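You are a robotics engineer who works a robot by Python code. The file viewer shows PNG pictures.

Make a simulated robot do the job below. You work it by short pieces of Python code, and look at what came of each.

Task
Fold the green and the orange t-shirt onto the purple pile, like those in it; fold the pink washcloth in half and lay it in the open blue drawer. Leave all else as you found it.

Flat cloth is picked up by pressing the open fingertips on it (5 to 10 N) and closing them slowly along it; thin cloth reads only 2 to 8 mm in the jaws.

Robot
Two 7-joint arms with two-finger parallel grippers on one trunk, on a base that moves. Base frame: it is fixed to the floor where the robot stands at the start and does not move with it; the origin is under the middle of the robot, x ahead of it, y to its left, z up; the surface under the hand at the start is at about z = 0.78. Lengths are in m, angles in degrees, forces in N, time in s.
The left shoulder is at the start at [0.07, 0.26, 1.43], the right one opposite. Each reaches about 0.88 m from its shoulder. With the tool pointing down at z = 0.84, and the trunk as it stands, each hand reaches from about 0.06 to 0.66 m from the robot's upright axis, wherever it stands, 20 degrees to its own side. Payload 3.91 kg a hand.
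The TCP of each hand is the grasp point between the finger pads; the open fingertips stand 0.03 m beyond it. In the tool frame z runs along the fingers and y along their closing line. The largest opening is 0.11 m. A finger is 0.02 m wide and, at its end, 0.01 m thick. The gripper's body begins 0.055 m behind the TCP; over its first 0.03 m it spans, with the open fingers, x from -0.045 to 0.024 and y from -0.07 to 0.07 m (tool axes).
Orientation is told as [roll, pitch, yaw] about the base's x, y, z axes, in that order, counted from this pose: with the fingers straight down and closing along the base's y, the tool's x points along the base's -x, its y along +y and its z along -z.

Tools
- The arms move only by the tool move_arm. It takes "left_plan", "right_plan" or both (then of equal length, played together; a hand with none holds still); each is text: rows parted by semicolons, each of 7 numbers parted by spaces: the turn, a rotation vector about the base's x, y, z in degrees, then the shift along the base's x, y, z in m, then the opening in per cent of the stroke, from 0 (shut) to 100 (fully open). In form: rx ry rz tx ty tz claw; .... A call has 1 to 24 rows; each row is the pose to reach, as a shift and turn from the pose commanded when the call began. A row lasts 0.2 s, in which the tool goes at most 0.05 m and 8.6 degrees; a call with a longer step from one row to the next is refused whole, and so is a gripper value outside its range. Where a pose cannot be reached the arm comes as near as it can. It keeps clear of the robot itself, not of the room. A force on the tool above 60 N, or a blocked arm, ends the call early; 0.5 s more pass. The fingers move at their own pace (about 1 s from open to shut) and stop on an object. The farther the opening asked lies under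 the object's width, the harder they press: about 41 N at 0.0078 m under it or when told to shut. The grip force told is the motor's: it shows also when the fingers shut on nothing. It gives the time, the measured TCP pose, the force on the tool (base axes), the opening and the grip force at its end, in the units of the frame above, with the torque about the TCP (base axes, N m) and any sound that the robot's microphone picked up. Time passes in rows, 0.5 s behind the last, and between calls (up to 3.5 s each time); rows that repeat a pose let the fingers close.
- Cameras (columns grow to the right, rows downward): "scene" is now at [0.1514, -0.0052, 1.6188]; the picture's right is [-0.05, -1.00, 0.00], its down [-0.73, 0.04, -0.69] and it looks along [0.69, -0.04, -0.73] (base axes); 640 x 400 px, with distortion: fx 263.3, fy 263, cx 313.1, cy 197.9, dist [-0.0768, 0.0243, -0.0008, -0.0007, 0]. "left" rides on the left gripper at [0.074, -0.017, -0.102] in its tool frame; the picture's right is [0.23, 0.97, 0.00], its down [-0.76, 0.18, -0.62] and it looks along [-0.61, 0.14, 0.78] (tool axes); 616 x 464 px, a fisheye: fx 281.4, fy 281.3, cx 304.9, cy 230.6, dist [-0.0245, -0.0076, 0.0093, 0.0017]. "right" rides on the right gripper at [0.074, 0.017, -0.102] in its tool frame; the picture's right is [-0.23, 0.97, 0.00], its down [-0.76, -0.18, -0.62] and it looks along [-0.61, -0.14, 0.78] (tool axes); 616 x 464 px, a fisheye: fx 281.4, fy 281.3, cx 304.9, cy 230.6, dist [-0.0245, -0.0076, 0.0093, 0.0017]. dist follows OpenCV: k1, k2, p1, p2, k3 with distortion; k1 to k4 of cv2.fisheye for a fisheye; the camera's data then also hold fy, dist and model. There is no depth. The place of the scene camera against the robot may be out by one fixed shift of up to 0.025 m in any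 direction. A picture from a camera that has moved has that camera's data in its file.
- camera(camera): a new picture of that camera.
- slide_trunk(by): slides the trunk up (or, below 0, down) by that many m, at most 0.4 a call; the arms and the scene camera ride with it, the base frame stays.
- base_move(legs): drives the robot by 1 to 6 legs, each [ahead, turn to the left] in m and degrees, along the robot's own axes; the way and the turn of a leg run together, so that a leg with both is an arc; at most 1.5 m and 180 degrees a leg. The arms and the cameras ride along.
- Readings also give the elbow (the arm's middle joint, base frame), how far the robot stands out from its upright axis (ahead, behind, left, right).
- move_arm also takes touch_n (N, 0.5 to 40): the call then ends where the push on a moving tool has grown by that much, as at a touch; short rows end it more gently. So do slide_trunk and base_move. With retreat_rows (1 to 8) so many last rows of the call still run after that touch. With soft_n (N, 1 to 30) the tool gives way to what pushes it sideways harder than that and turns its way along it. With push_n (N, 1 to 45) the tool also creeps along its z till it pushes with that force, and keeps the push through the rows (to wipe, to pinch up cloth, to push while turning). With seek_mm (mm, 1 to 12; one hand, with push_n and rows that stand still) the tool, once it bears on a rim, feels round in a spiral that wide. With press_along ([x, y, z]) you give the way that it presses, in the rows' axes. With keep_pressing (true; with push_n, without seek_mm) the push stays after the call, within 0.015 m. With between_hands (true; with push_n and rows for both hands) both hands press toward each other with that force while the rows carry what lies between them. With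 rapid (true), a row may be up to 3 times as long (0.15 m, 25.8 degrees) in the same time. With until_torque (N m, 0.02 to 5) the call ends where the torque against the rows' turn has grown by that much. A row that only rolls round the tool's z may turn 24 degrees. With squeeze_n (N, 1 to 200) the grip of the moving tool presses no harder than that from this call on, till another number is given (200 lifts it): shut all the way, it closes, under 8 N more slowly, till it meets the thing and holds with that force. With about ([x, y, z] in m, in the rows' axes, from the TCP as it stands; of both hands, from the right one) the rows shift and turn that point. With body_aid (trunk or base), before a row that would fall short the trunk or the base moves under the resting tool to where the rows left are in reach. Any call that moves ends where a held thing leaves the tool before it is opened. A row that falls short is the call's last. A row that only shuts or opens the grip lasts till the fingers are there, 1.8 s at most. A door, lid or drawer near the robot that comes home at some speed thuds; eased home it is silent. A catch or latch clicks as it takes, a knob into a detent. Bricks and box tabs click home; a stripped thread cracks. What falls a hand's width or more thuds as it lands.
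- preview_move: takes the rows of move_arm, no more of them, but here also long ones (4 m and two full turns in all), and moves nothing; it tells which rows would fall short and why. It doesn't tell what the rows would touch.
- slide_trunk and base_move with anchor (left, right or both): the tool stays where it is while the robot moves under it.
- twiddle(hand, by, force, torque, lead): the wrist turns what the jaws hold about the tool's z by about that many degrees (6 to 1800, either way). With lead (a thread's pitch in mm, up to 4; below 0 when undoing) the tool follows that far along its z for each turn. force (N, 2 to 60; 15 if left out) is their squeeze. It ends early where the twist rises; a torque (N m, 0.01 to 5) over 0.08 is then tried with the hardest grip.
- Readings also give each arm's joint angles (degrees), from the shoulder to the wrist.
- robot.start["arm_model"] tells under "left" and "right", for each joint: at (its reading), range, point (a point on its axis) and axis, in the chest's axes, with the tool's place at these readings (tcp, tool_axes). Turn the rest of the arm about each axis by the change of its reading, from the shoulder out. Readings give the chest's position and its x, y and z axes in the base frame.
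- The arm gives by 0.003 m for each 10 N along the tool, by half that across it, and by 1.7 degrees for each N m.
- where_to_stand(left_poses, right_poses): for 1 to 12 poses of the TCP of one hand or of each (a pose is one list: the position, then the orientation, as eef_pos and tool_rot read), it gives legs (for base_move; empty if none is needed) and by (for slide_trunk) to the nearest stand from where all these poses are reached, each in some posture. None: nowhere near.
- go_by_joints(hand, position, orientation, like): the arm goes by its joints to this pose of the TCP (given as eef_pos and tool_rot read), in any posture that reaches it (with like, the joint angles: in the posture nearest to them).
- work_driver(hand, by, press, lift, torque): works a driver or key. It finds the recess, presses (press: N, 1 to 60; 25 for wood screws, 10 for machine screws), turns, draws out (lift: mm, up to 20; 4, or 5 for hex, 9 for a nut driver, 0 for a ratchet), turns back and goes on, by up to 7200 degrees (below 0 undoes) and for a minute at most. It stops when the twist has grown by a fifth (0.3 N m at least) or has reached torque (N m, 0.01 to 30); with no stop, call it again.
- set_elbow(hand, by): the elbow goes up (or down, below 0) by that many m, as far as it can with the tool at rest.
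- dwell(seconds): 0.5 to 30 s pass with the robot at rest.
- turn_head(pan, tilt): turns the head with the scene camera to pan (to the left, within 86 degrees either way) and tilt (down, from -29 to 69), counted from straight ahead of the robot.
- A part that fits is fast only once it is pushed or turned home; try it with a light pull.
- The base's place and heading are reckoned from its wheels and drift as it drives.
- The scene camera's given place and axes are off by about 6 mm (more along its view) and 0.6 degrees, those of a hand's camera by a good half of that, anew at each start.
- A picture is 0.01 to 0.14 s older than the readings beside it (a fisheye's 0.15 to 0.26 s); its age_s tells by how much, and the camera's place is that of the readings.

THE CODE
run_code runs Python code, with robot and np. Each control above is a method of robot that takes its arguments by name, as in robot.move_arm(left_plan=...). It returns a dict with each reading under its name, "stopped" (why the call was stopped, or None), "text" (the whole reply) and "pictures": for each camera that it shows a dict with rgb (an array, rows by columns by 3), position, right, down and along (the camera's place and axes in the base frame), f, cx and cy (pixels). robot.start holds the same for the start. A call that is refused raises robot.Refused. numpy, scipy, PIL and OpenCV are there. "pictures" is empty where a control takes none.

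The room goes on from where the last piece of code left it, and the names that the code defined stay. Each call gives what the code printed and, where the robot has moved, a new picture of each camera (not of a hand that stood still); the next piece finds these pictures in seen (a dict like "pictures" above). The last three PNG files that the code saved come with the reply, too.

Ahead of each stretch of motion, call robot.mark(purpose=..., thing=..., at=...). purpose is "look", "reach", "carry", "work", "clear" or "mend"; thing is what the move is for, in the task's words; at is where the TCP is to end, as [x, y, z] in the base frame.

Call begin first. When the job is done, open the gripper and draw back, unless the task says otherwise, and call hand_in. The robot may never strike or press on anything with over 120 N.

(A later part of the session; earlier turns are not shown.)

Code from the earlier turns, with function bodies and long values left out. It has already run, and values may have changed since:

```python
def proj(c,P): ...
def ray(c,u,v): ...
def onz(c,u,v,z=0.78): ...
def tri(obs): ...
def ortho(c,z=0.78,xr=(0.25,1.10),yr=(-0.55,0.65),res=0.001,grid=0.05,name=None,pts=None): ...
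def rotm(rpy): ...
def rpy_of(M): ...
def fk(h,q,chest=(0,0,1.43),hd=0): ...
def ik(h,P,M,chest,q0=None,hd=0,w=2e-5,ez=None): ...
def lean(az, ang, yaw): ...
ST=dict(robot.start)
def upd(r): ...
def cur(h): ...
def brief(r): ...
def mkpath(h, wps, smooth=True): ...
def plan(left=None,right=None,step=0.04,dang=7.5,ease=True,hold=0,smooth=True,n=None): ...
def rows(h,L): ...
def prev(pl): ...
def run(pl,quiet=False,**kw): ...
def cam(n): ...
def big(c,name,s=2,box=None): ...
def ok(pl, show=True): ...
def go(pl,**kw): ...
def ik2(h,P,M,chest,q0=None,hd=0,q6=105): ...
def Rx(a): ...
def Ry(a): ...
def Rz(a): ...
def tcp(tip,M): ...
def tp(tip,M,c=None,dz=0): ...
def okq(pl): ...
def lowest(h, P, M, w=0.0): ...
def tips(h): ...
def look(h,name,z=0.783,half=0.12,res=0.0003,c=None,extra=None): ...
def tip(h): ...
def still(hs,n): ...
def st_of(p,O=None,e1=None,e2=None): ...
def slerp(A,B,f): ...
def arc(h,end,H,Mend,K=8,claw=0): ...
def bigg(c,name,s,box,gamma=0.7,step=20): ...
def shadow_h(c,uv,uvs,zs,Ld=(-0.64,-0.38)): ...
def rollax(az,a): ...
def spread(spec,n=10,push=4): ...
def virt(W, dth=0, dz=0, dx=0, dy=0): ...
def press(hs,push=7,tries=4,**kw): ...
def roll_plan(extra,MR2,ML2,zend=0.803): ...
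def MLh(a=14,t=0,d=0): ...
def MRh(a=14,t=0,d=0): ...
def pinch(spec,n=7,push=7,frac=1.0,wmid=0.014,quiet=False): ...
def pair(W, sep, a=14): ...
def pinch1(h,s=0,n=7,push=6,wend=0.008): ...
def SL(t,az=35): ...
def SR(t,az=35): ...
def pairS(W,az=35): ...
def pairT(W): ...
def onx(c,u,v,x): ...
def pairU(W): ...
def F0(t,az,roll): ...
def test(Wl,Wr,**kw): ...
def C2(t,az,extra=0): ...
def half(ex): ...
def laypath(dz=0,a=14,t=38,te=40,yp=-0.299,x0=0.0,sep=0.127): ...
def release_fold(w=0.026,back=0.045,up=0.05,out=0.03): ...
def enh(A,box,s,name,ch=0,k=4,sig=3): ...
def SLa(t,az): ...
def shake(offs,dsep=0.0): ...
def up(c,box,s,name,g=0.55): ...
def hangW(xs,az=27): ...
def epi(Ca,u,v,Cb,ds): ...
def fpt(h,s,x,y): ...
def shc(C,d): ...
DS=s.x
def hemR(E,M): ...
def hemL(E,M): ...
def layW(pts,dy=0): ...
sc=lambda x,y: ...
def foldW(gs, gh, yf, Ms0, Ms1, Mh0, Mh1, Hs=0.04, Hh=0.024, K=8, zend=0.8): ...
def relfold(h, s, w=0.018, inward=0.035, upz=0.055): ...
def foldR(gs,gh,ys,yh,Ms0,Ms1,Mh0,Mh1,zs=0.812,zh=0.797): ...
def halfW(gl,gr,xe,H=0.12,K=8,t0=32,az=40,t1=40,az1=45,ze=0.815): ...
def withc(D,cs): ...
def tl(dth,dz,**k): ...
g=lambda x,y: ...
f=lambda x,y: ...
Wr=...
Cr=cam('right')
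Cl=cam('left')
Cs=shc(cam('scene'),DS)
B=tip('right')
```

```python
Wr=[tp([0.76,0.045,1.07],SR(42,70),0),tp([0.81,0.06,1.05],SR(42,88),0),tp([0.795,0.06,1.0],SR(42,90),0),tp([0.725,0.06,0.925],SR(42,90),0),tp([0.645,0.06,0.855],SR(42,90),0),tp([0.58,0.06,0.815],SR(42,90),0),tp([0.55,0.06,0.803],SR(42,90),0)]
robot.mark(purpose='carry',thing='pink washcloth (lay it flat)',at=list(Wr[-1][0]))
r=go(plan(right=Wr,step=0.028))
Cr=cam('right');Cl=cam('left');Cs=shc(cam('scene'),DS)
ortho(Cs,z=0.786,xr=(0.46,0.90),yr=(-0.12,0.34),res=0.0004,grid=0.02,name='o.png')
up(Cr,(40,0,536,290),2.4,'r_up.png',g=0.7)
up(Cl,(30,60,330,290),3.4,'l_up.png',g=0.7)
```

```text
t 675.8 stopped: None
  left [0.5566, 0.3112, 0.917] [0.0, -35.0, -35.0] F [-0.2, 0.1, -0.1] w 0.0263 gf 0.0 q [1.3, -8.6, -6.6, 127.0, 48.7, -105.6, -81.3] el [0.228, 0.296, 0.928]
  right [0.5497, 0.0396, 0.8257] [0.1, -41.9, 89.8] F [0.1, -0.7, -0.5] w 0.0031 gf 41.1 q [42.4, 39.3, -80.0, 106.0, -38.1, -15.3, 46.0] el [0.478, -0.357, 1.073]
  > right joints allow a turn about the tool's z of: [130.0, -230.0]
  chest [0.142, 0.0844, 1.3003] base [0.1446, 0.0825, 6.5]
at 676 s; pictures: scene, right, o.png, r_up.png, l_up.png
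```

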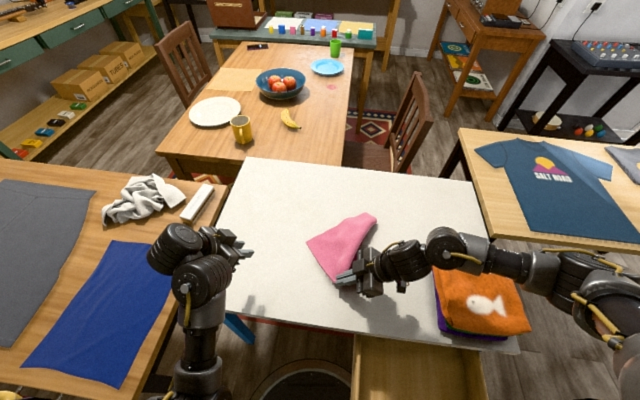

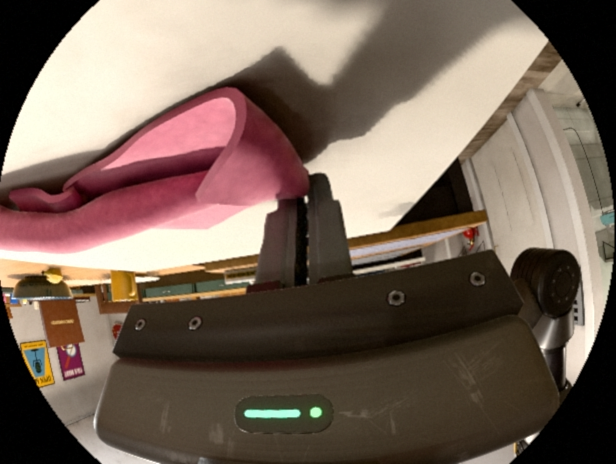

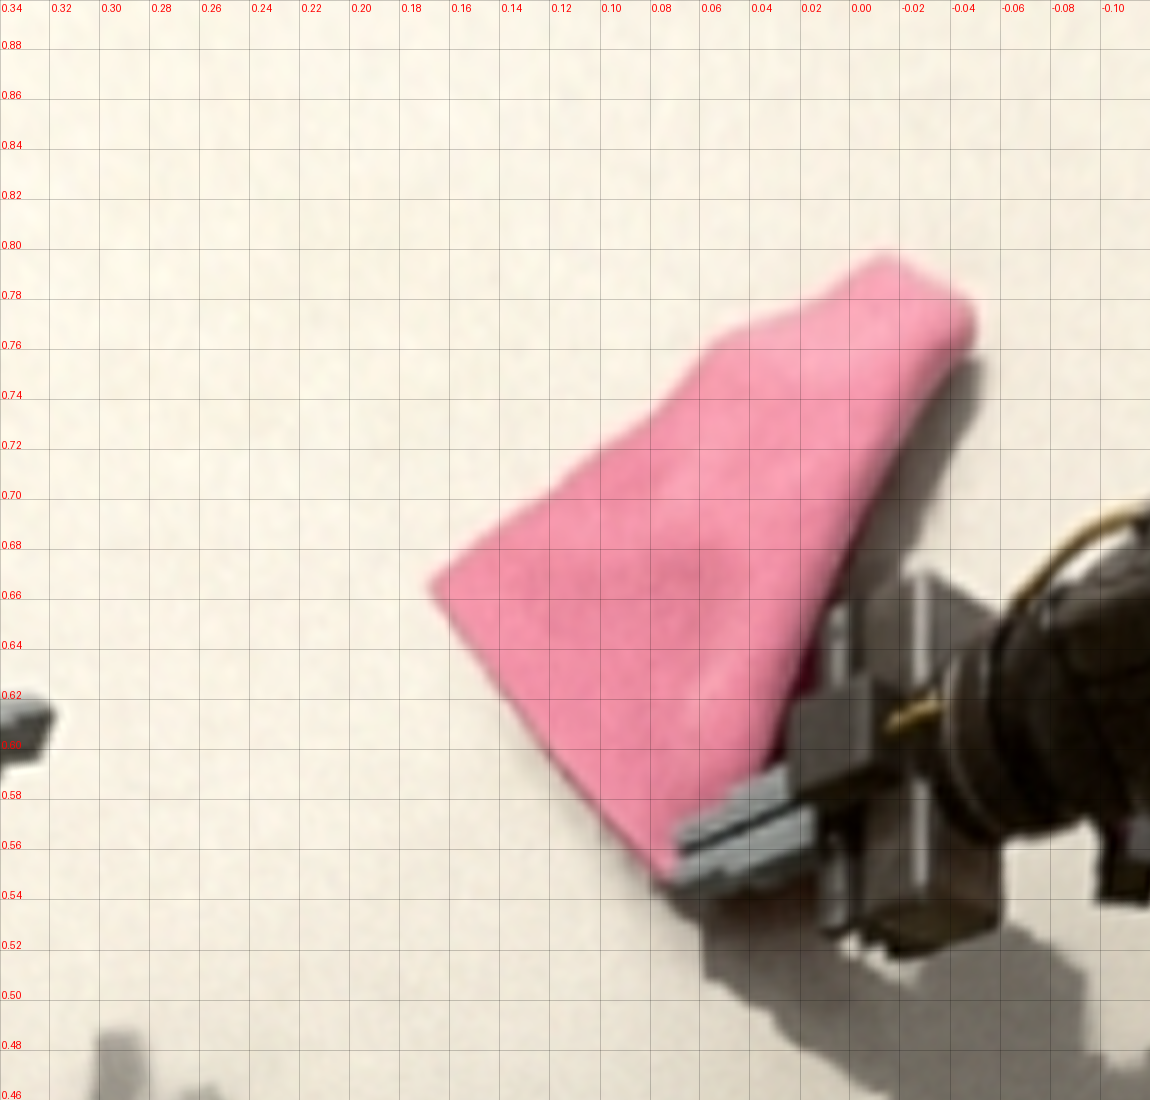

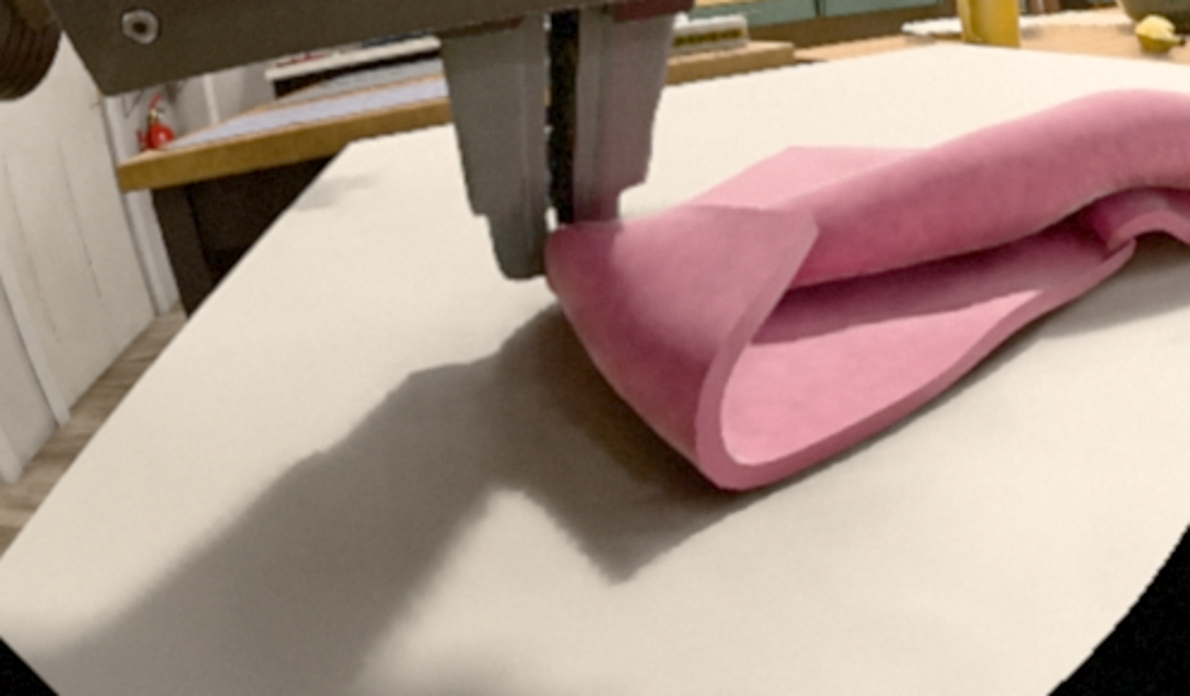

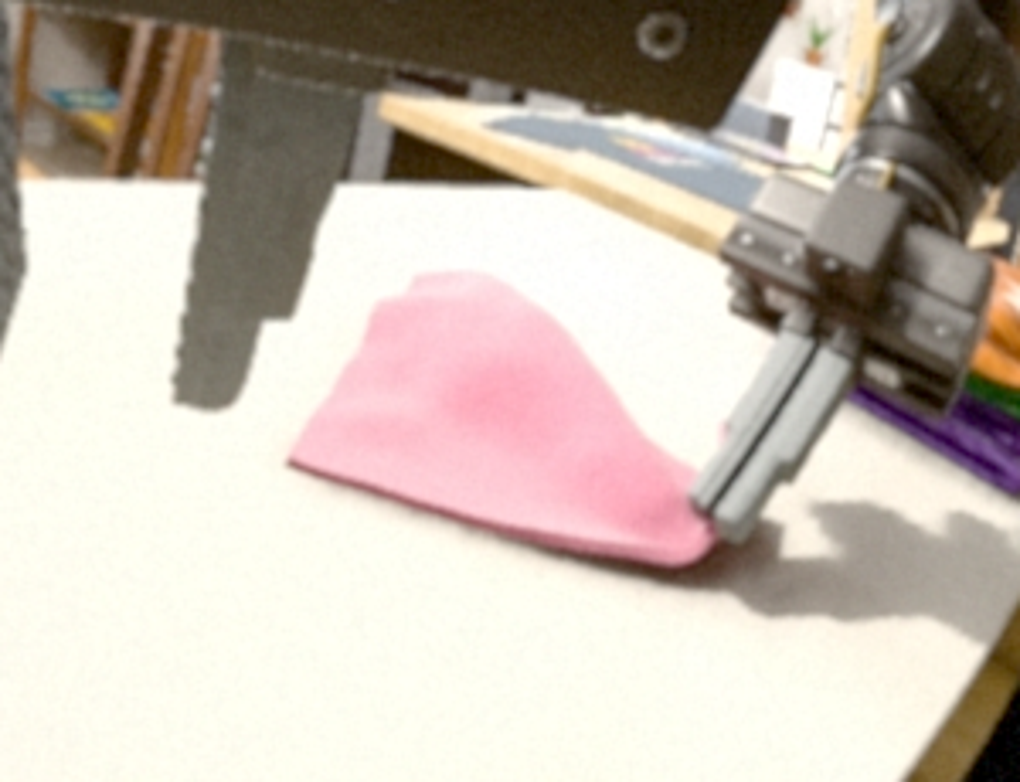

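```python
import inspect
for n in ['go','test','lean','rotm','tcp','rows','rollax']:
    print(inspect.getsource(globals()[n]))
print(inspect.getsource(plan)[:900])
S=shc(cam('scene'),DS); CLc=cam('left'); CR=cam('right')
ortho(S,z=0.783,xr=(0.42,0.92),yr=(-0.22,0.36),res=0.0006,grid=0.05,name='a.png',pts=tips('left')+tips('right'))
big(CLc,'b.png',1.6); big(CR,'c.png',1.6)
print(tip('left'),tip('right'))
```

```text
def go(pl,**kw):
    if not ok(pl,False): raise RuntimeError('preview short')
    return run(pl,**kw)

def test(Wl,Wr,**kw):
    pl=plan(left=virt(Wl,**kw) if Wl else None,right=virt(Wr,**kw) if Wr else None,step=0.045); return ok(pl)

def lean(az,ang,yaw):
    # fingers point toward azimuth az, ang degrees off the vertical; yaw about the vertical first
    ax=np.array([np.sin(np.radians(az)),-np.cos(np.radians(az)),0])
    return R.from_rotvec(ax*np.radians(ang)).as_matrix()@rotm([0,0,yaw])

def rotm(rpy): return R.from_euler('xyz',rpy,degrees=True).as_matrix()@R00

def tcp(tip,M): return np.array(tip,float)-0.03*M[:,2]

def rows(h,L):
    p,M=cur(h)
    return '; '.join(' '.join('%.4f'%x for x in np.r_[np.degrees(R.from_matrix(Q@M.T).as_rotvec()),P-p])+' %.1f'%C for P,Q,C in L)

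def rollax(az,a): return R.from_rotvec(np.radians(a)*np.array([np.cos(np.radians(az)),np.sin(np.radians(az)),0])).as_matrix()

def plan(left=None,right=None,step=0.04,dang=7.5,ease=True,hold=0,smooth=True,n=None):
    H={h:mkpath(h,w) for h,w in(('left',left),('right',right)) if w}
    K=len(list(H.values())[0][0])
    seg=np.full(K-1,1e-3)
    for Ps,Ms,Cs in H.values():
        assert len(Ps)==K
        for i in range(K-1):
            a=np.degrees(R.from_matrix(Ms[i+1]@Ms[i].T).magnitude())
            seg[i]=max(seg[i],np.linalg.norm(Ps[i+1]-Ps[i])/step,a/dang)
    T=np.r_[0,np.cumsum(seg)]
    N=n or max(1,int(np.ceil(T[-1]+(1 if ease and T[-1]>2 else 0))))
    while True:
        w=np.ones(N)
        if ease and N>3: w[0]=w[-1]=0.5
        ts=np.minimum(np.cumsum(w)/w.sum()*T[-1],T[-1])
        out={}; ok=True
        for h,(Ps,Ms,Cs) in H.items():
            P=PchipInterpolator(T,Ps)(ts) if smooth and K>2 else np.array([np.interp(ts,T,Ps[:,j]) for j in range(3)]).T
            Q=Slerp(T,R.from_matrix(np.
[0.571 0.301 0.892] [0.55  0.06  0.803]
at 676 s; pictures: a.png, b.png, c.png
```

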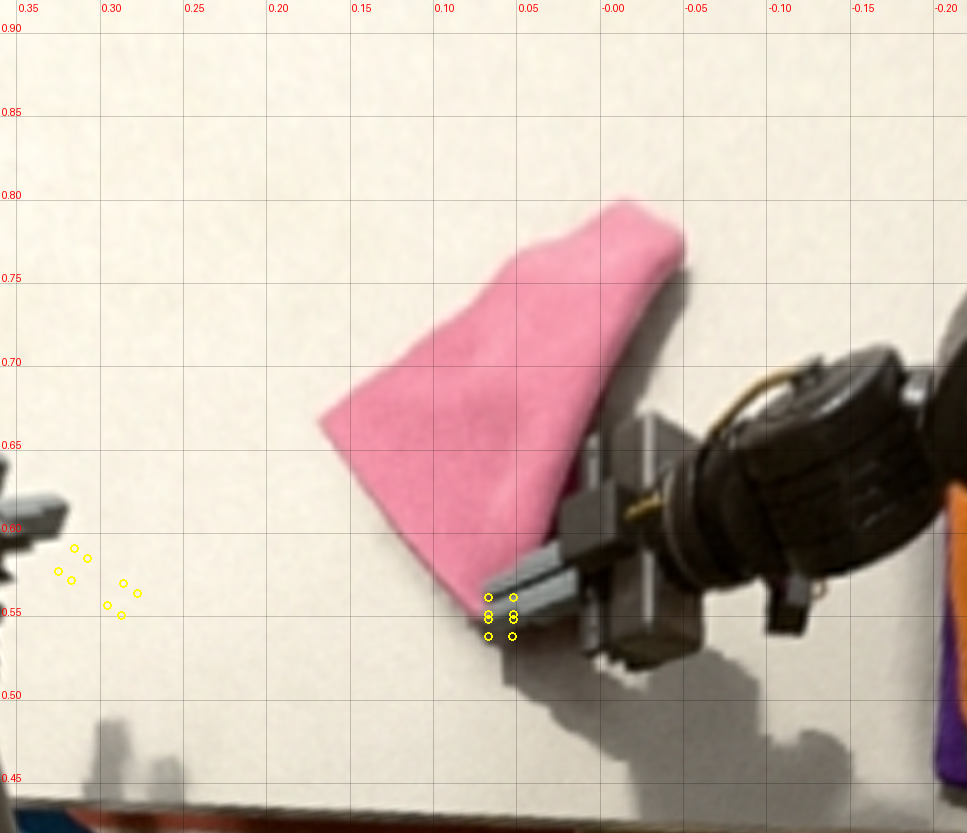

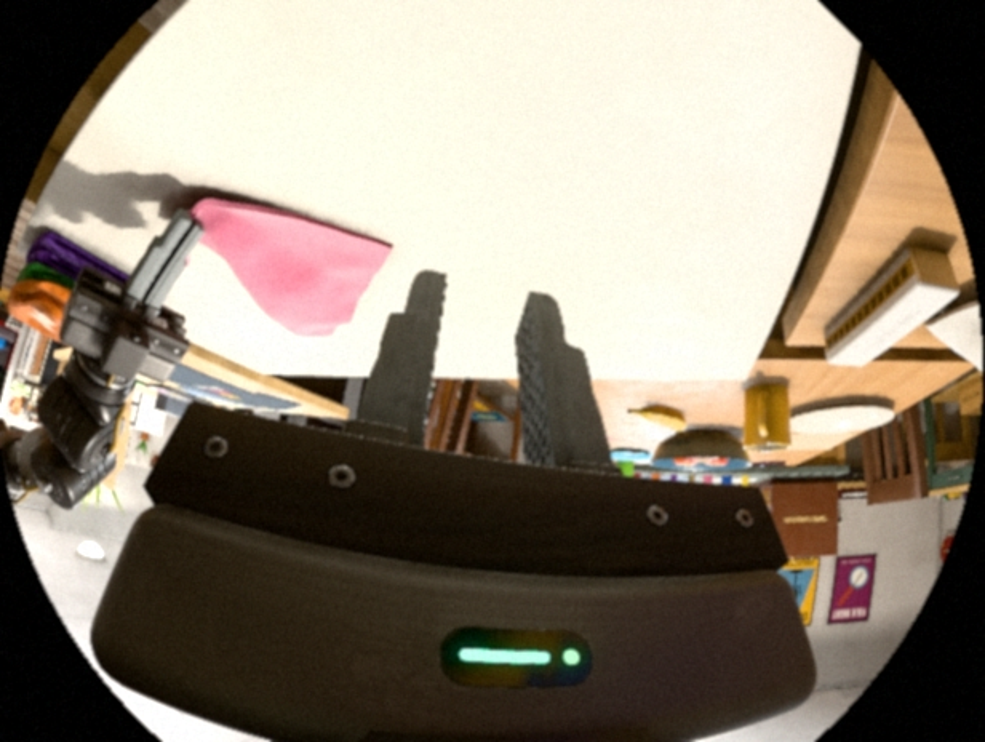

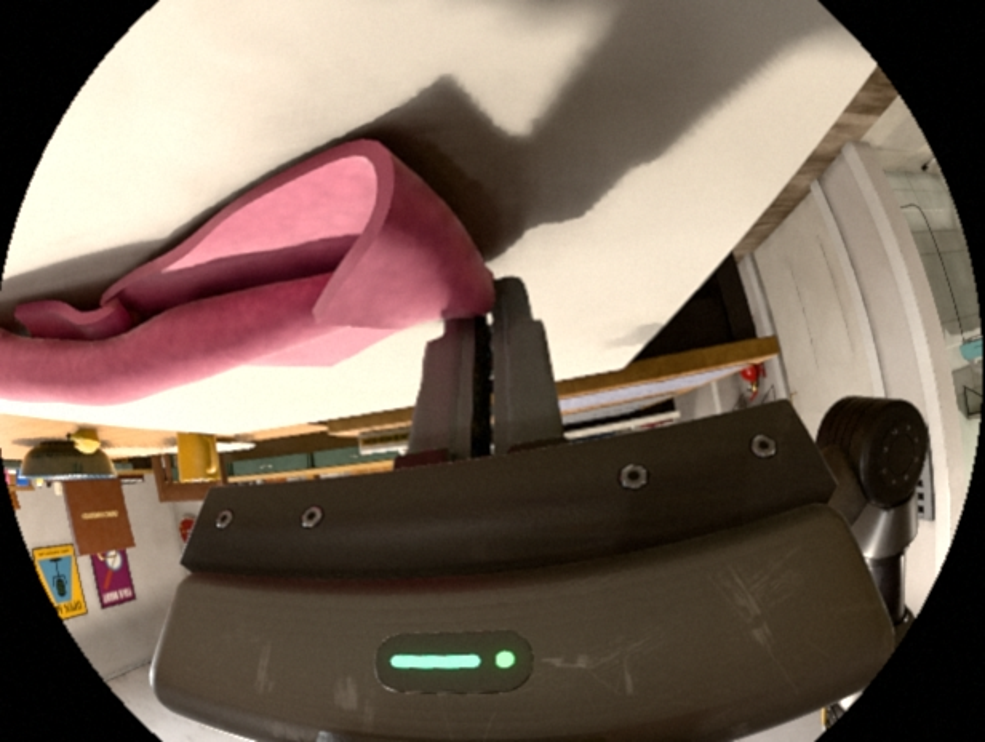

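```python
print(onz(CLc,392/1.6,245/1.6,0.783))
ortho(CLc,z=0.783,xr=(0.50,0.85),yr=(-0.10,0.25),res=0.0004,grid=0.02,name='a.png')
up(CR,(0,40,400,280),3,'b.png',0.6)
print(CR['position'],CR['along'])
for n,(u,v) in dict(P=(318,318),apex=(372,142),far=(110,298),far2=(20,305),Qq=(335,362),x=(250,363)).items():
    print(n,[np.round(onz(CR,u/1.6,v/1.6,z),3) for z in (0.784,0.80,0.82)])
```

```text
[0.668 0.16  0.783]
[ 0.532 -0.083  0.851] [ 0.143  0.974 -0.177]
P [array([0.628, 0.084, 0.784]), array([0.605, 0.044, 0.8  ]), array([ 0.577, -0.006,  0.82 ])]
apex [array([ 0.56 , -0.011,  0.784]), array([ 0.553, -0.028,  0.8  ]), array([ 0.545, -0.05 ,  0.82 ])]
far [array([0.677, 0.004, 0.784]), array([ 0.643, -0.017,  0.8  ]), array([ 0.599, -0.043,  0.82 ])]
far2 [array([ 0.711, -0.023,  0.784]), array([ 0.668, -0.038,  0.8  ]), array([ 0.615, -0.056,  0.82 ])]
Qq [array([0.663, 0.163, 0.784]), array([0.632, 0.104, 0.8  ]), array([0.593, 0.031, 0.82 ])]
x [array([0.701, 0.123, 0.784]), array([0.661, 0.074, 0.8  ]), array([0.61 , 0.012, 0.82 ])]
at 676 s; pictures: a.png, b.png
```

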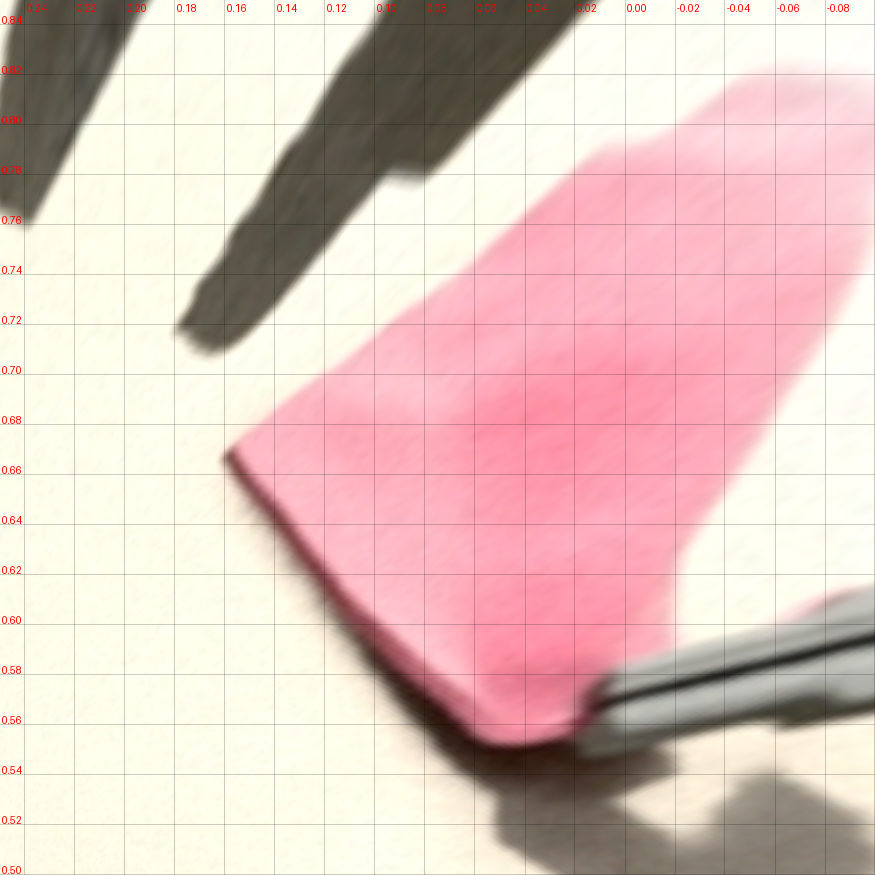

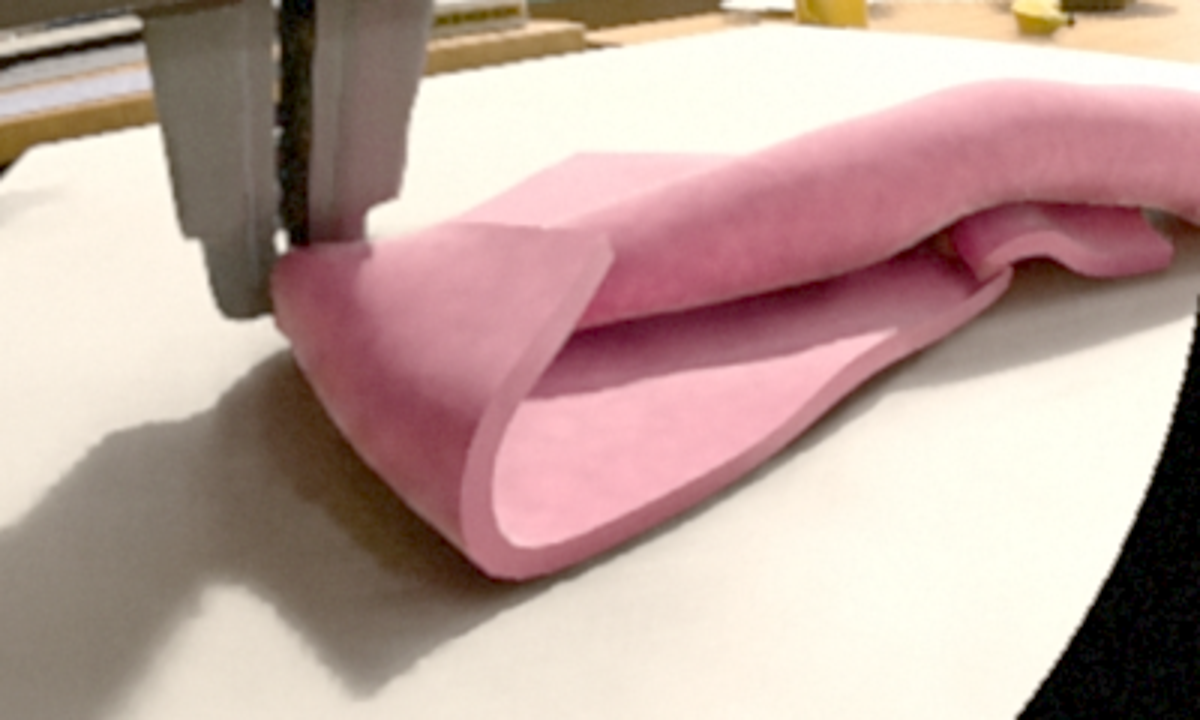

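```python
print({j:robot.start['arm_model']['left'][j] for j in list(robot.start['arm_model']['left'])[:1]} if isinstance(robot.start['arm_model']['left'],dict) else robot.start['arm_model']['left'])
print(ST['left_joint angles'],ST['right_joint angles'])
for t,az in ((12,141),(5,141),(0,141),(12,125),(-10,141)):
    M=SL(t,az)
    W=[tp((0.646,0.146,0.83),M,42),tp((0.646,0.146,0.787),M,42)]
    print(t,az,end=' '); ok(plan(left=W,step=0.045))
```

```text
{'at': [13.11, -3.67, -14.18, 90.34, -1.2, -103.89, 15.78]}
[1.3, -8.6, -6.6, 127.0, 48.7, -105.6, -81.3] [42.4, 39.3, -80.0, 106.0, -38.1, -15.3, 46.0]
12 141 preview(17 rows): left hand would fall short: row 7, 8, 9, 10, 11, 12, 13, 14, 15, 16, 17 (row 7: the arm would meet the robot's body; short by 0.004 m and 2.0 degrees; another posture of the arm reaches the last pose; with body_aid the robot looks for a place from which the rows are in reach)
5 141 preview(17 rows): left hand would fall short: row 16, 17 (row 16: the arm would meet the robot's body; short by 0.02 m and 3.0 degrees; another posture of the arm reaches the last pose; with body_aid the robot looks for a place from which the rows are in reach)
0 141 preview(17 rows): left hand would fall short: row 17 (row 17: the arm would meet the robot's body; short by 0.025 m and 0.0 degrees; another posture of the arm reaches the last pose; with body_aid the robot looks for a place from which the rows are in reach)
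12 125 preview(15 rows): left hand would fall short: row 9, 10, 11, 12, 13, 14, 15 (row 9: the arm would meet the robot's body; short by 0.01 m and 6.0 degrees; another posture of the arm reaches the last pose; with body_aid the robot looks for a place from which the rows are in reach)
-10 141 preview(17 rows): every row is in reach
at 676 s; pictures: scene
```

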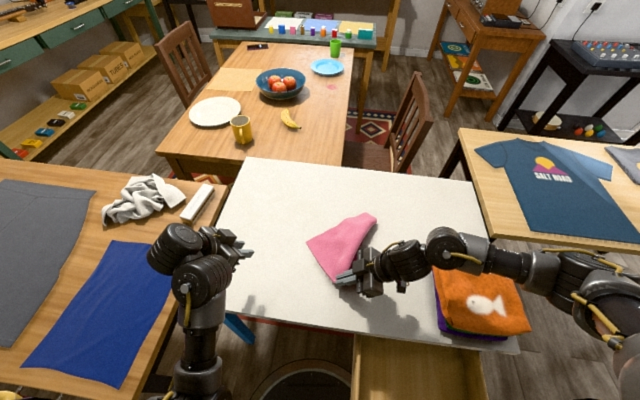

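```python
ch=np.array(ST['chest position']); hd=6.4
np.set_printoptions(precision=3,suppress=True,linewidth=160)
def sols(h,tipP,M,seeds,ezs=(None,)):
    out=[]
    for s in seeds:
        for ez in ezs:
            q,e,a,pts=ik(h,tcp(tipP,M),M,ch,q0=s,hd=hd,ez=ez)
            if e<0.002 and a<1: out.append((np.round(q),np.round(pts[3],3)))
    return out
seeds=[[42,39,-80,106,38,-15,46],[42,39,80,106,-38,-15,-46],[42,39,-80,106,-38,-15,46],[40,20,-50,80,-20,-70,-60],ST['left_joint angles']]
for nm,P,M in (('Q',(0.646,0.146,0.785),SL(10,141)),('edge',(0.55,0.19,0.80),SL(14,90)),('hang',(0.62,0.19,1.05),SL(30,90)),('far',(0.76,0.19,0.80),SL(14,90))):
    print(nm)
    for s in sols('left',P,M,seeds[:1]+seeds[3:],ezs=(0.98,1.05,1.12)): print('  ',s)
```

```text
Q
   (array([ 61.,  -4., -77.,  46., -81., -21., -13.]), array([0.518, 0.334, 1.123]))
   (array([ 61.,  -4., -77.,  46., -81., -21., -13.]), array([0.518, 0.334, 1.124]))
   (array([ 62.,  -4., -81.,  47., -80., -17., -11.]), array([0.521, 0.335, 1.129]))
   (array([  26.,  -18.,   -9.,   68.,  -20., -104., -110.]), array([0.378, 0.248, 0.992]))
   (array([  38.,  -18.,    5.,   46.,  -81., -101.,  -57.]), array([0.438, 0.264, 1.033]))
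   (array([  38.,  -18.,    4.,   46.,  -81., -100.,  -57.]), array([0.439, 0.265, 1.034]))
   (array([  26.,  -17.,  -18.,   69.,    6., -104., -129.]), array([0.376, 0.252, 0.989]))
   (array([  31.,  -17.,  -31.,   59.,   57., -104., -169.]), array([0.403, 0.246, 1.01 ]))
   (array([  38.,  -18.,    5.,   46.,  -81., -101.,  -57.]), array([0.439, 0.265, 1.034]))
edge
   (array([ 50.,  19., -73.,  96., -81., -31.,  59.]), array([0.458, 0.477, 1.072]))
   (array([ 50.,  19., -74.,  96., -81., -30.,  59.]), array([0.458, 0.477, 1.072]))
   (array([ 61.,  20., -92.,  98., -68., -23.,  64.]), array([0.49 , 0.486, 1.123]))
   (array([   4.,  -20.,   -2.,  103.,  -18., -109.,  -76.]), array([0.249, 0.227, 0.948]))
   (array([   4.,  -20.,   -2.,  103.,  -18., -109.,  -76.]), array([0.249, 0.227, 0.948]))
   (array([   4.,  -20.,   -2.,  103.,  -18., -109.,  -76.]), array([0.249, 0.227, 0.948]))
   (array([   4.,  -20.,   -2.,  103.,  -18., -109.,  -76.]), array([0.249, 0.227, 0.948]))
   (array([   4.,  -20.,   -2.,  103.,  -18., -109.,  -76.]), array([0.249, 0.227, 0.948]))
   (array([   4.,  -20.,   -2.,  103.,  -18., -109.,  -76.]), array([0.249, 0.227, 0.948]))
hang
   (array([ 77.,  27., -67., 106., -81.,   3.,  71.]), array([0.508, 0.533, 1.233]))
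   (array([ 77.,  27., -67., 106., -81.,   3.,  71.]), array([0.509, 0.533, 1.234]))
   (array([ 77.,  27., -67., 106., -81.,   3.,  71.]), array([0.509, 0.533, 1.234]))
   (array([ 77.,  27., -67., 106., -81.,   3.,  71.]), array([0.508, 0.533, 1.233]))
   (array([ 77.,  27., -67., 106., -81.,   3.,  71.]), array([0.509, 0.533, 1.234]))
   (array([ 77.,  27., -67., 106., -81.,   3.,  71.]), array([0.509, 0.533, 1.234]))
far
   (array([  69.,  -16., -120.,    5.,  -60.,   33.,   28.]), array([0.522, 0.255, 1.16 ]))
   (array([  69.,  -16., -119.,    5.,  -60.,   32.,   27.]), array([0.522, 0.256, 1.161]))
   (array([  69.,  -16., -118.,    5.,  -61.,   32.,   26.]), array([0.523, 0.256, 1.162]))
   (array([ 41., -16.,   2.,  48.,  -9., -89., -78.]), array([0.453, 0.277, 1.044]))
   (array([ 42., -14.,   3.,  45., -25., -87., -64.]), array([0.46 , 0.29 , 1.049]))
   (array([ 56.,  -7., -18.,  21., -60., -61., -24.]), array([0.514, 0.332, 1.116]))
   (array([ 40., -17.,   2.,  48.,  -2., -89., -85.]), array([0.451, 0.271, 1.044]))
   (array([  41.,  -18.,    1.,   47.,   15.,  -88., -100.]), array([0.453, 0.261, 1.05 ]))
   (array([  43.,  -20.,    1.,   44.,   28.,  -87., -112.]), array([0.46 , 0.252, 1.061]))
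at 676 s; pictures: none, as the robot has not moved
```

```python
for az in (141,130,120):
    for t in (-12,-6,0,6):
        M=SL(t,az)
        W=[tp((0.646,0.146,0.83),M,42),tp((0.646,0.146,0.783),M,42)]
        s=okq(plan(left=W,step=0.045))
        s2=[okq(plan(left=W+[tp((0.60,0.21,0.81),slerp(M,SL(a,90),0.5),0),tp((0.54,0.235,0.80),SL(a,90),0)],step=0.045))[:60] for a in (0,14)] if s=='OK' else ''
        print(az,t,s[:70],s2)
```

```text
141 -12 OK ['OK', 'OK']
141 -6 left rows 17-17/17 the arm would meet the robot's body; short by 0.015 
141 0 left rows 17-17/17 the arm would meet the robot's body; short by 0.027 
141 6 left rows 11-17/17 the arm would meet the robot's body; short by 0.004 
130 -12 OK ['OK', 'OK']
130 -6 left rows 16-16/16 the arm would meet the robot's body; short by 0.014 
130 0 left rows 16-16/16 the arm would meet the robot's body; short by 0.026 
130 6 left rows 15-16/16 the arm would meet the robot's body; short by 0.025 
120 -12 OK ['OK', 'OK']
120 -6 left rows 15-15/15 the arm would meet the robot's body; short by 0.017 
120 0 left rows 15-15/15 the arm would meet the robot's body; short by 0.024 
120 6 left rows 13-14/14 the arm would meet the robot's body; short by 0.023
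at 676 s; pictures: scene
```

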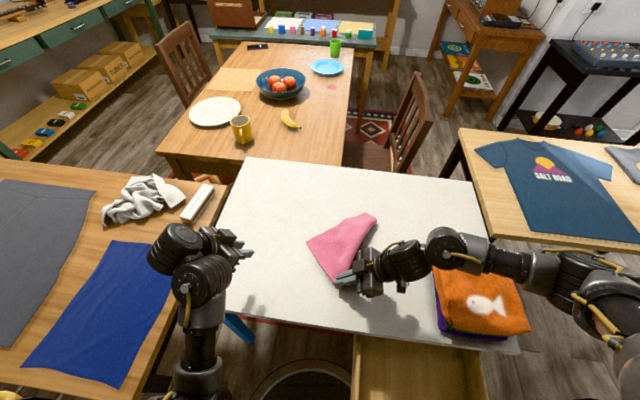

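```python
M=SL(-12,141)
robot.mark(purpose='reach',thing='pink washcloth, free corner',at=list(tcp((0.645,0.146,0.783),M)))
r=go(plan(left=[tp((0.645,0.146,0.83),M,42),tp((0.645,0.146,0.796),M,42)],step=0.045))
C=look('left','a.png',half=0.08,res=0.0002)
print(tip('left'),cur('left')[1][:,1])
```

```text
t 679.9 stopped: None
  left [0.6396, 0.1419, 0.8253] [0.0, 12.0, -141.2] F [0.2, 0.0, -0.4] w 0.046 gf 0.0 q [24.5, -6.8, -43.8, 80.9, 2.7, -100.3, -107.0] el [0.364, 0.305, 0.97]
  right [0.5496, 0.0395, 0.8257] [0.1, -42.0, 89.8] F [0.1, -0.6, -0.6] w 0.0031 gf 40.6 q [42.4, 39.3, -80.0, 106.0, -38.1, -15.2, 46.0] el [0.478, -0.357, 1.073]
  > left joints allow a turn about the tool's z of: [80.0, -100.0]
  chest [0.1419, 0.0843, 1.3003] base [0.1446, 0.0825, 6.5]
[0.644 0.146 0.796] [ 0.627 -0.779  0.   ]
at 680 s; pictures: scene, left, a.png
```

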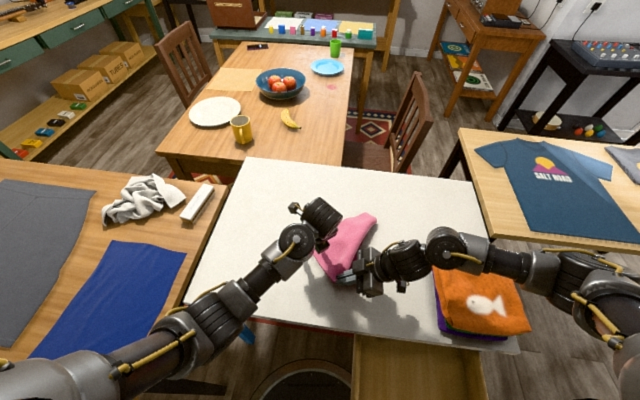

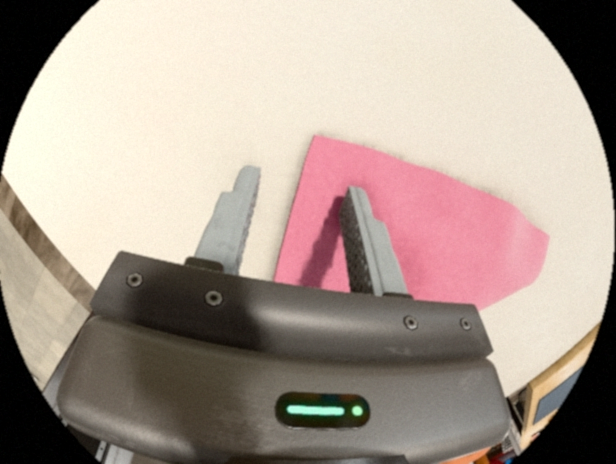

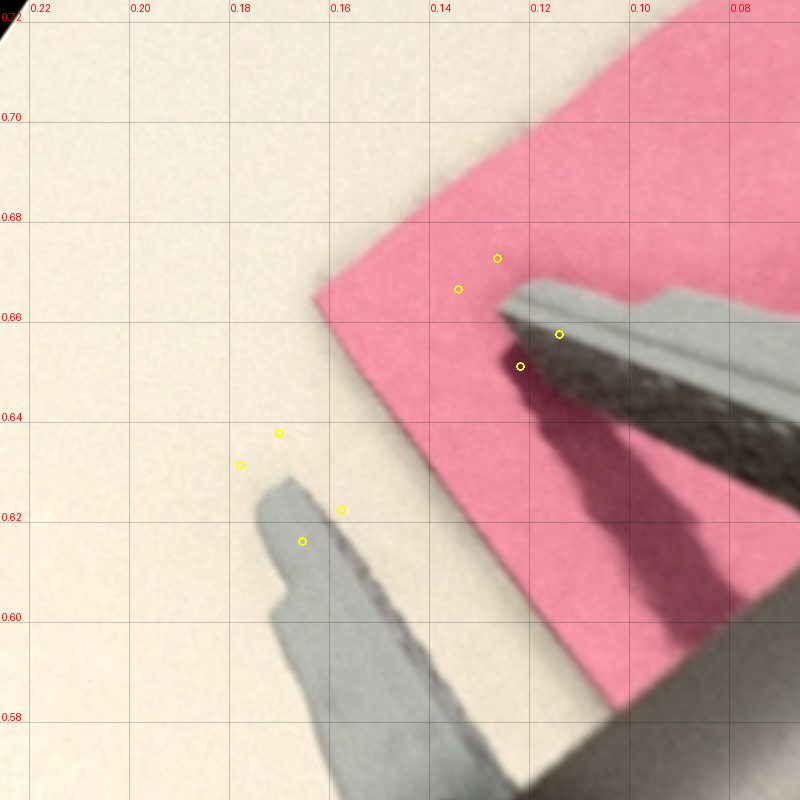

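```python
robot.mark(purpose='reach',thing='pink washcloth, free corner',at=list(tcp((0.642,0.149,0.783),M)))
r=go(plan(left=[tp((0.642,0.149,0.786),M,42)],step=0.01),quiet=True)
r=press(['left'],push=4.5)
r=pinch({'left':1},push=4.5)
C=cam('left'); up(C,(160,80,460,320),3,'a.png',0.7)
print(tip('left'))
```

```text
press 1 [(array([0.643, 0.149, 0.785]), [-1.1, 1.1, 4.4])]
t 684.8 stopped: None
  left [0.6511, 0.13, 0.8158] [0.2, 11.8, -141.0] F [0.1, 0.8, 7.3] w 0.0023 gf 40.9 q [26.0, -8.8, -43.5, 75.3, 2.2, -97.1, -106.4] el [0.373, 0.292, 0.977]
  right [0.5494, 0.0396, 0.8258] [0.1, -42.0, 89.8] F [0.4, -0.4, -0.7] w 0.0031 gf 41.0 q [42.3, 39.3, -80.0, 106.0, -38.0, -15.3, 46.0] el [0.477, -0.357, 1.073]
  > left joints allow a turn about the tool's z of: [140.0, -80.0]
  chest [0.1414, 0.0843, 1.3003] base [0.1447, 0.0825, 6.5]
[0.656 0.134 0.786]
at 685 s; pictures: scene, left, a.png
```

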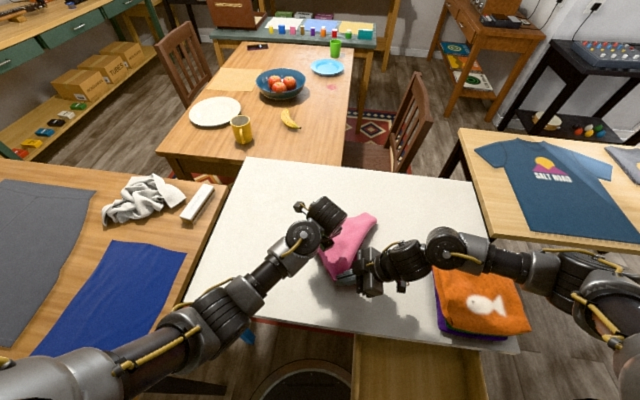

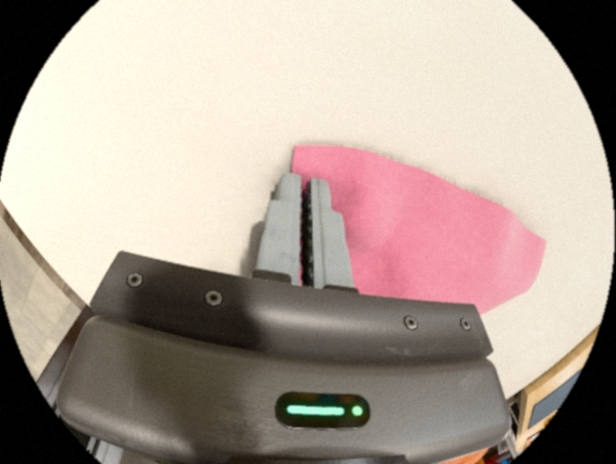

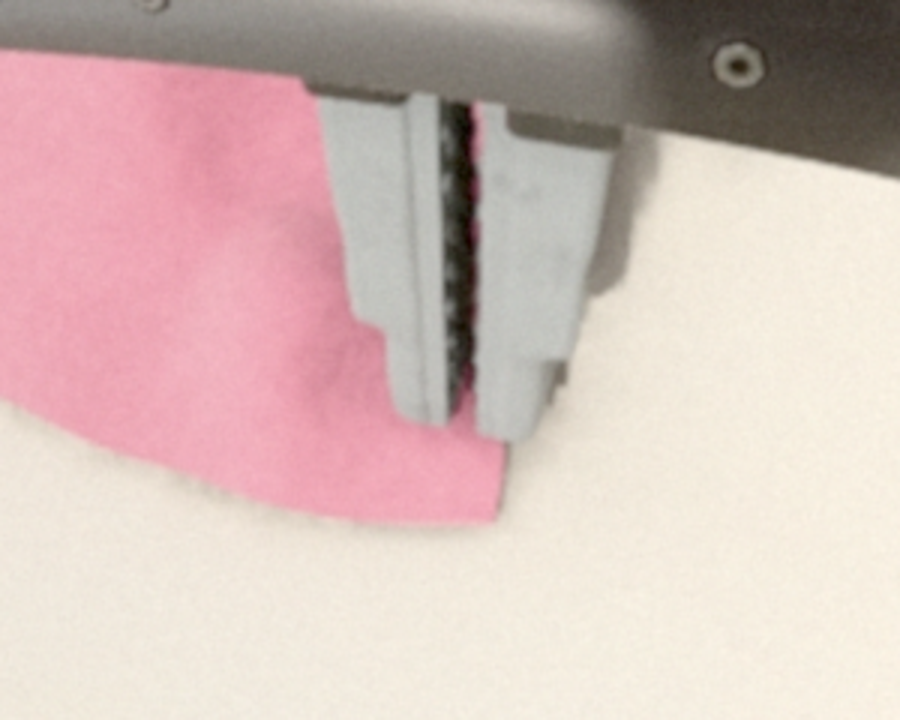

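```python
C=look('left','a.png',half=0.06,res=0.00015)
CR=cam('right'); up(CR,(100,140,330,280),5,'b.png',0.6)
up(C,(260,130,360,230),9,'c.png',0.9)
```

```text
at 685 s; pictures: a.png, b.png, c.png
```

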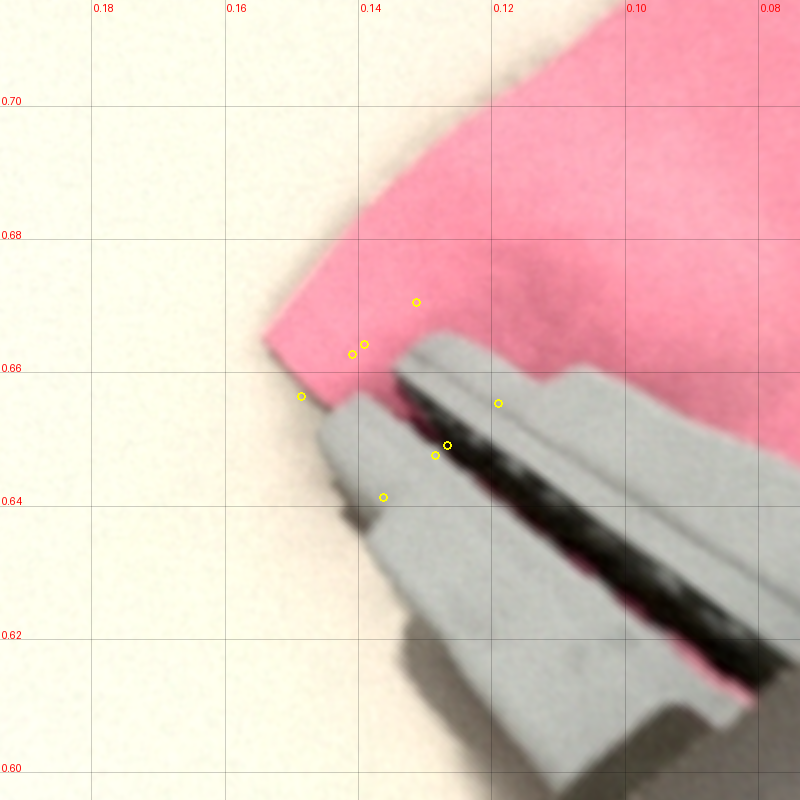

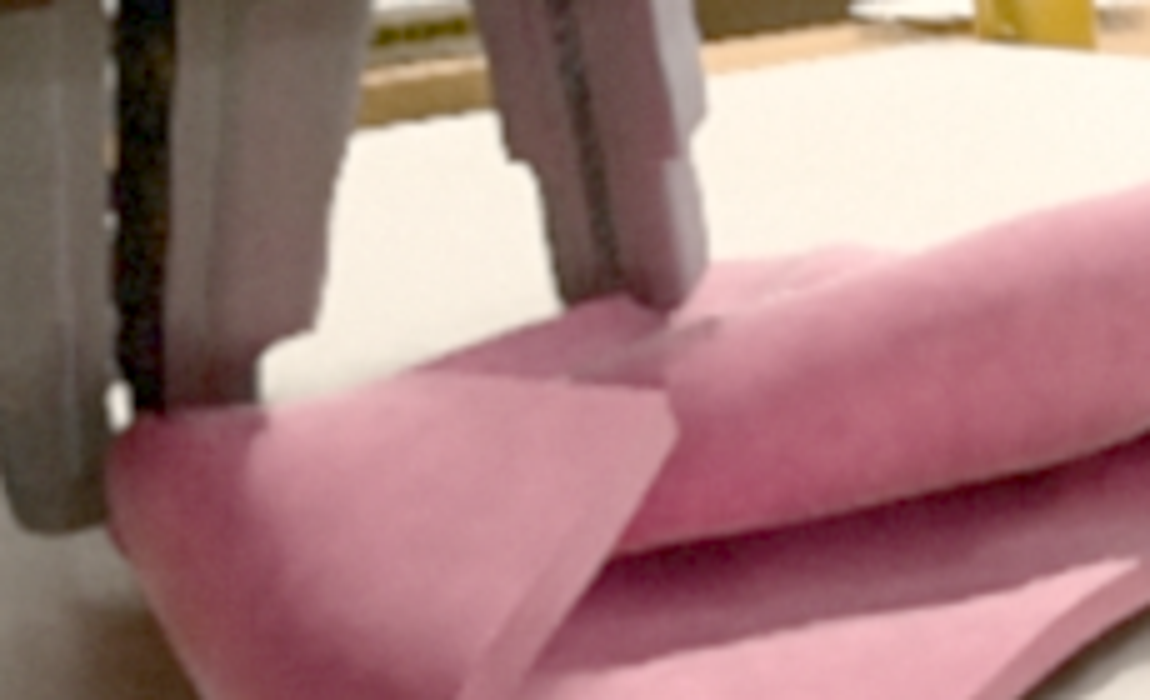

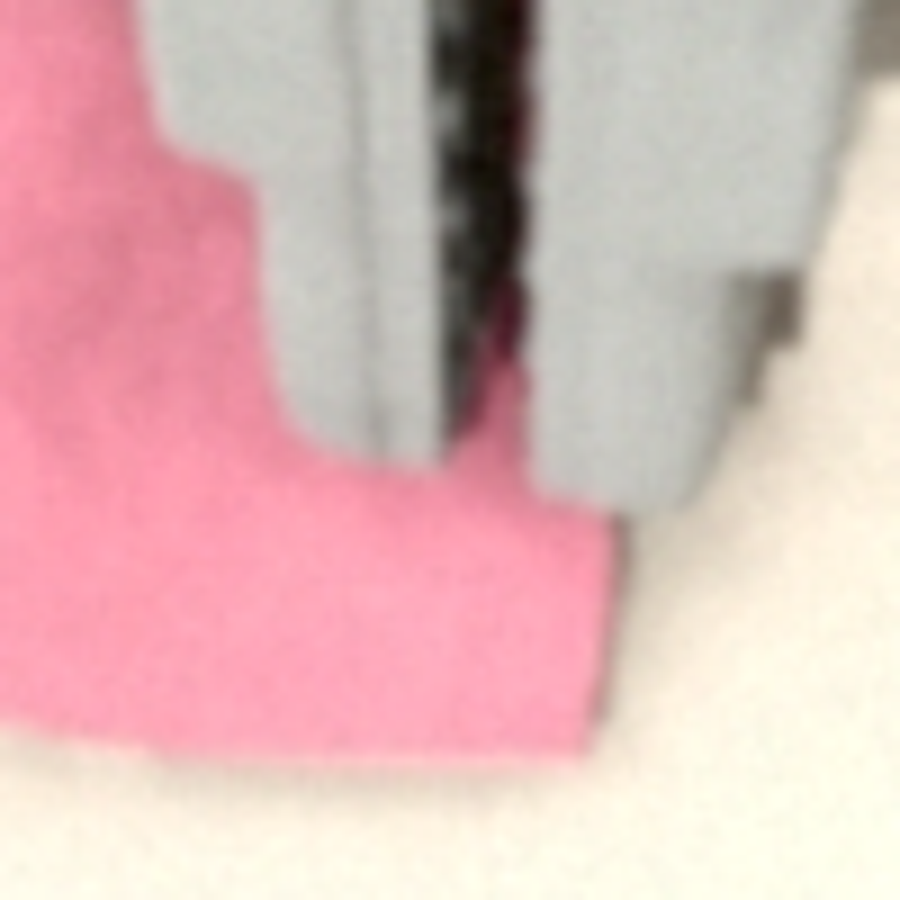

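```python
def hang2(xh,yl,yr,zh,aL,aR):
    M0=cur('left')[1]
    L=[tp((0.655,0.15,0.82),slerp(M0,SL(aL,90),0.15),0),tp((0.655,0.185,0.93),slerp(M0,SL(aL,90),0.6),0),tp((xh,yl,zh),SL(aL,90),0)]
    Rr=[tp((0.56,0.065,0.83),SR(42,90),0),tp((0.61,0.075,0.935),SR((42+aR)/2,90),0),tp((xh,yr,zh),SR(aR,90),0)]
    return L,Rr
def lay2(xh,yl,yr,aL,aR,xe=0.49):
    L=[tp((xh+0.01,yl,1.0),SL(aL,90),0),tp((xh-0.07,yl,0.89),SL(aL,90),0),tp((xe,yl,0.80),SL(aL,90),0)]
    Rr=[tp((xh+0.01,yr,1.0),SR(aR,90),0),tp((xh-0.07,yr,0.89),SR(aR,90),0),tp((xe,yr,0.80),SR(aR,90),0)]
    return L,Rr
for aL,aR in((0,42),(10,42),(20,42),(10,30)):
    L,Rr=hang2(0.68,0.225,0.097,1.06,aL,aR); L2,R2=lay2(0.68,0.225,0.097,aL,aR)
    print(aL,aR,okq(plan(left=L,right=Rr)),'||',okq(plan(left=L+L2,right=Rr+R2)))
print([round(float(np.linalg.norm((a[0]+0.03*a[1][:,2])-(b[0]+0.03*b[1][:,2]))),3) for a,b in zip(*plan(left=L,right=Rr).values())])
```

```text
0 42 left rows 4-9/9 joint 6 at its end (1 is at the shoulder || left rows 4-18/18 joint 6 at its end (1 is at the shoulder
10 42 left rows 4-10/10 joint 6 at its end (1 is at the shoulder || left rows 4-19/19 joint 6 at its end (1 is at the shoulder
20 42 left rows 5-10/10 joint 6 at its end (1 is at the shoulder || left rows 5-19/19 joint 6 at its end (1 is at the shoulder
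10 30 left rows 4-10/10 joint 6 at its end (1 is at the shoulder || left rows 4-19/19 joint 6 at its end (1 is at the shoulder
[0.13, 0.127, 0.124, 0.121, 0.119, 0.119, 0.121, 0.124, 0.126, 0.128]
at 685 s; pictures: scene
```

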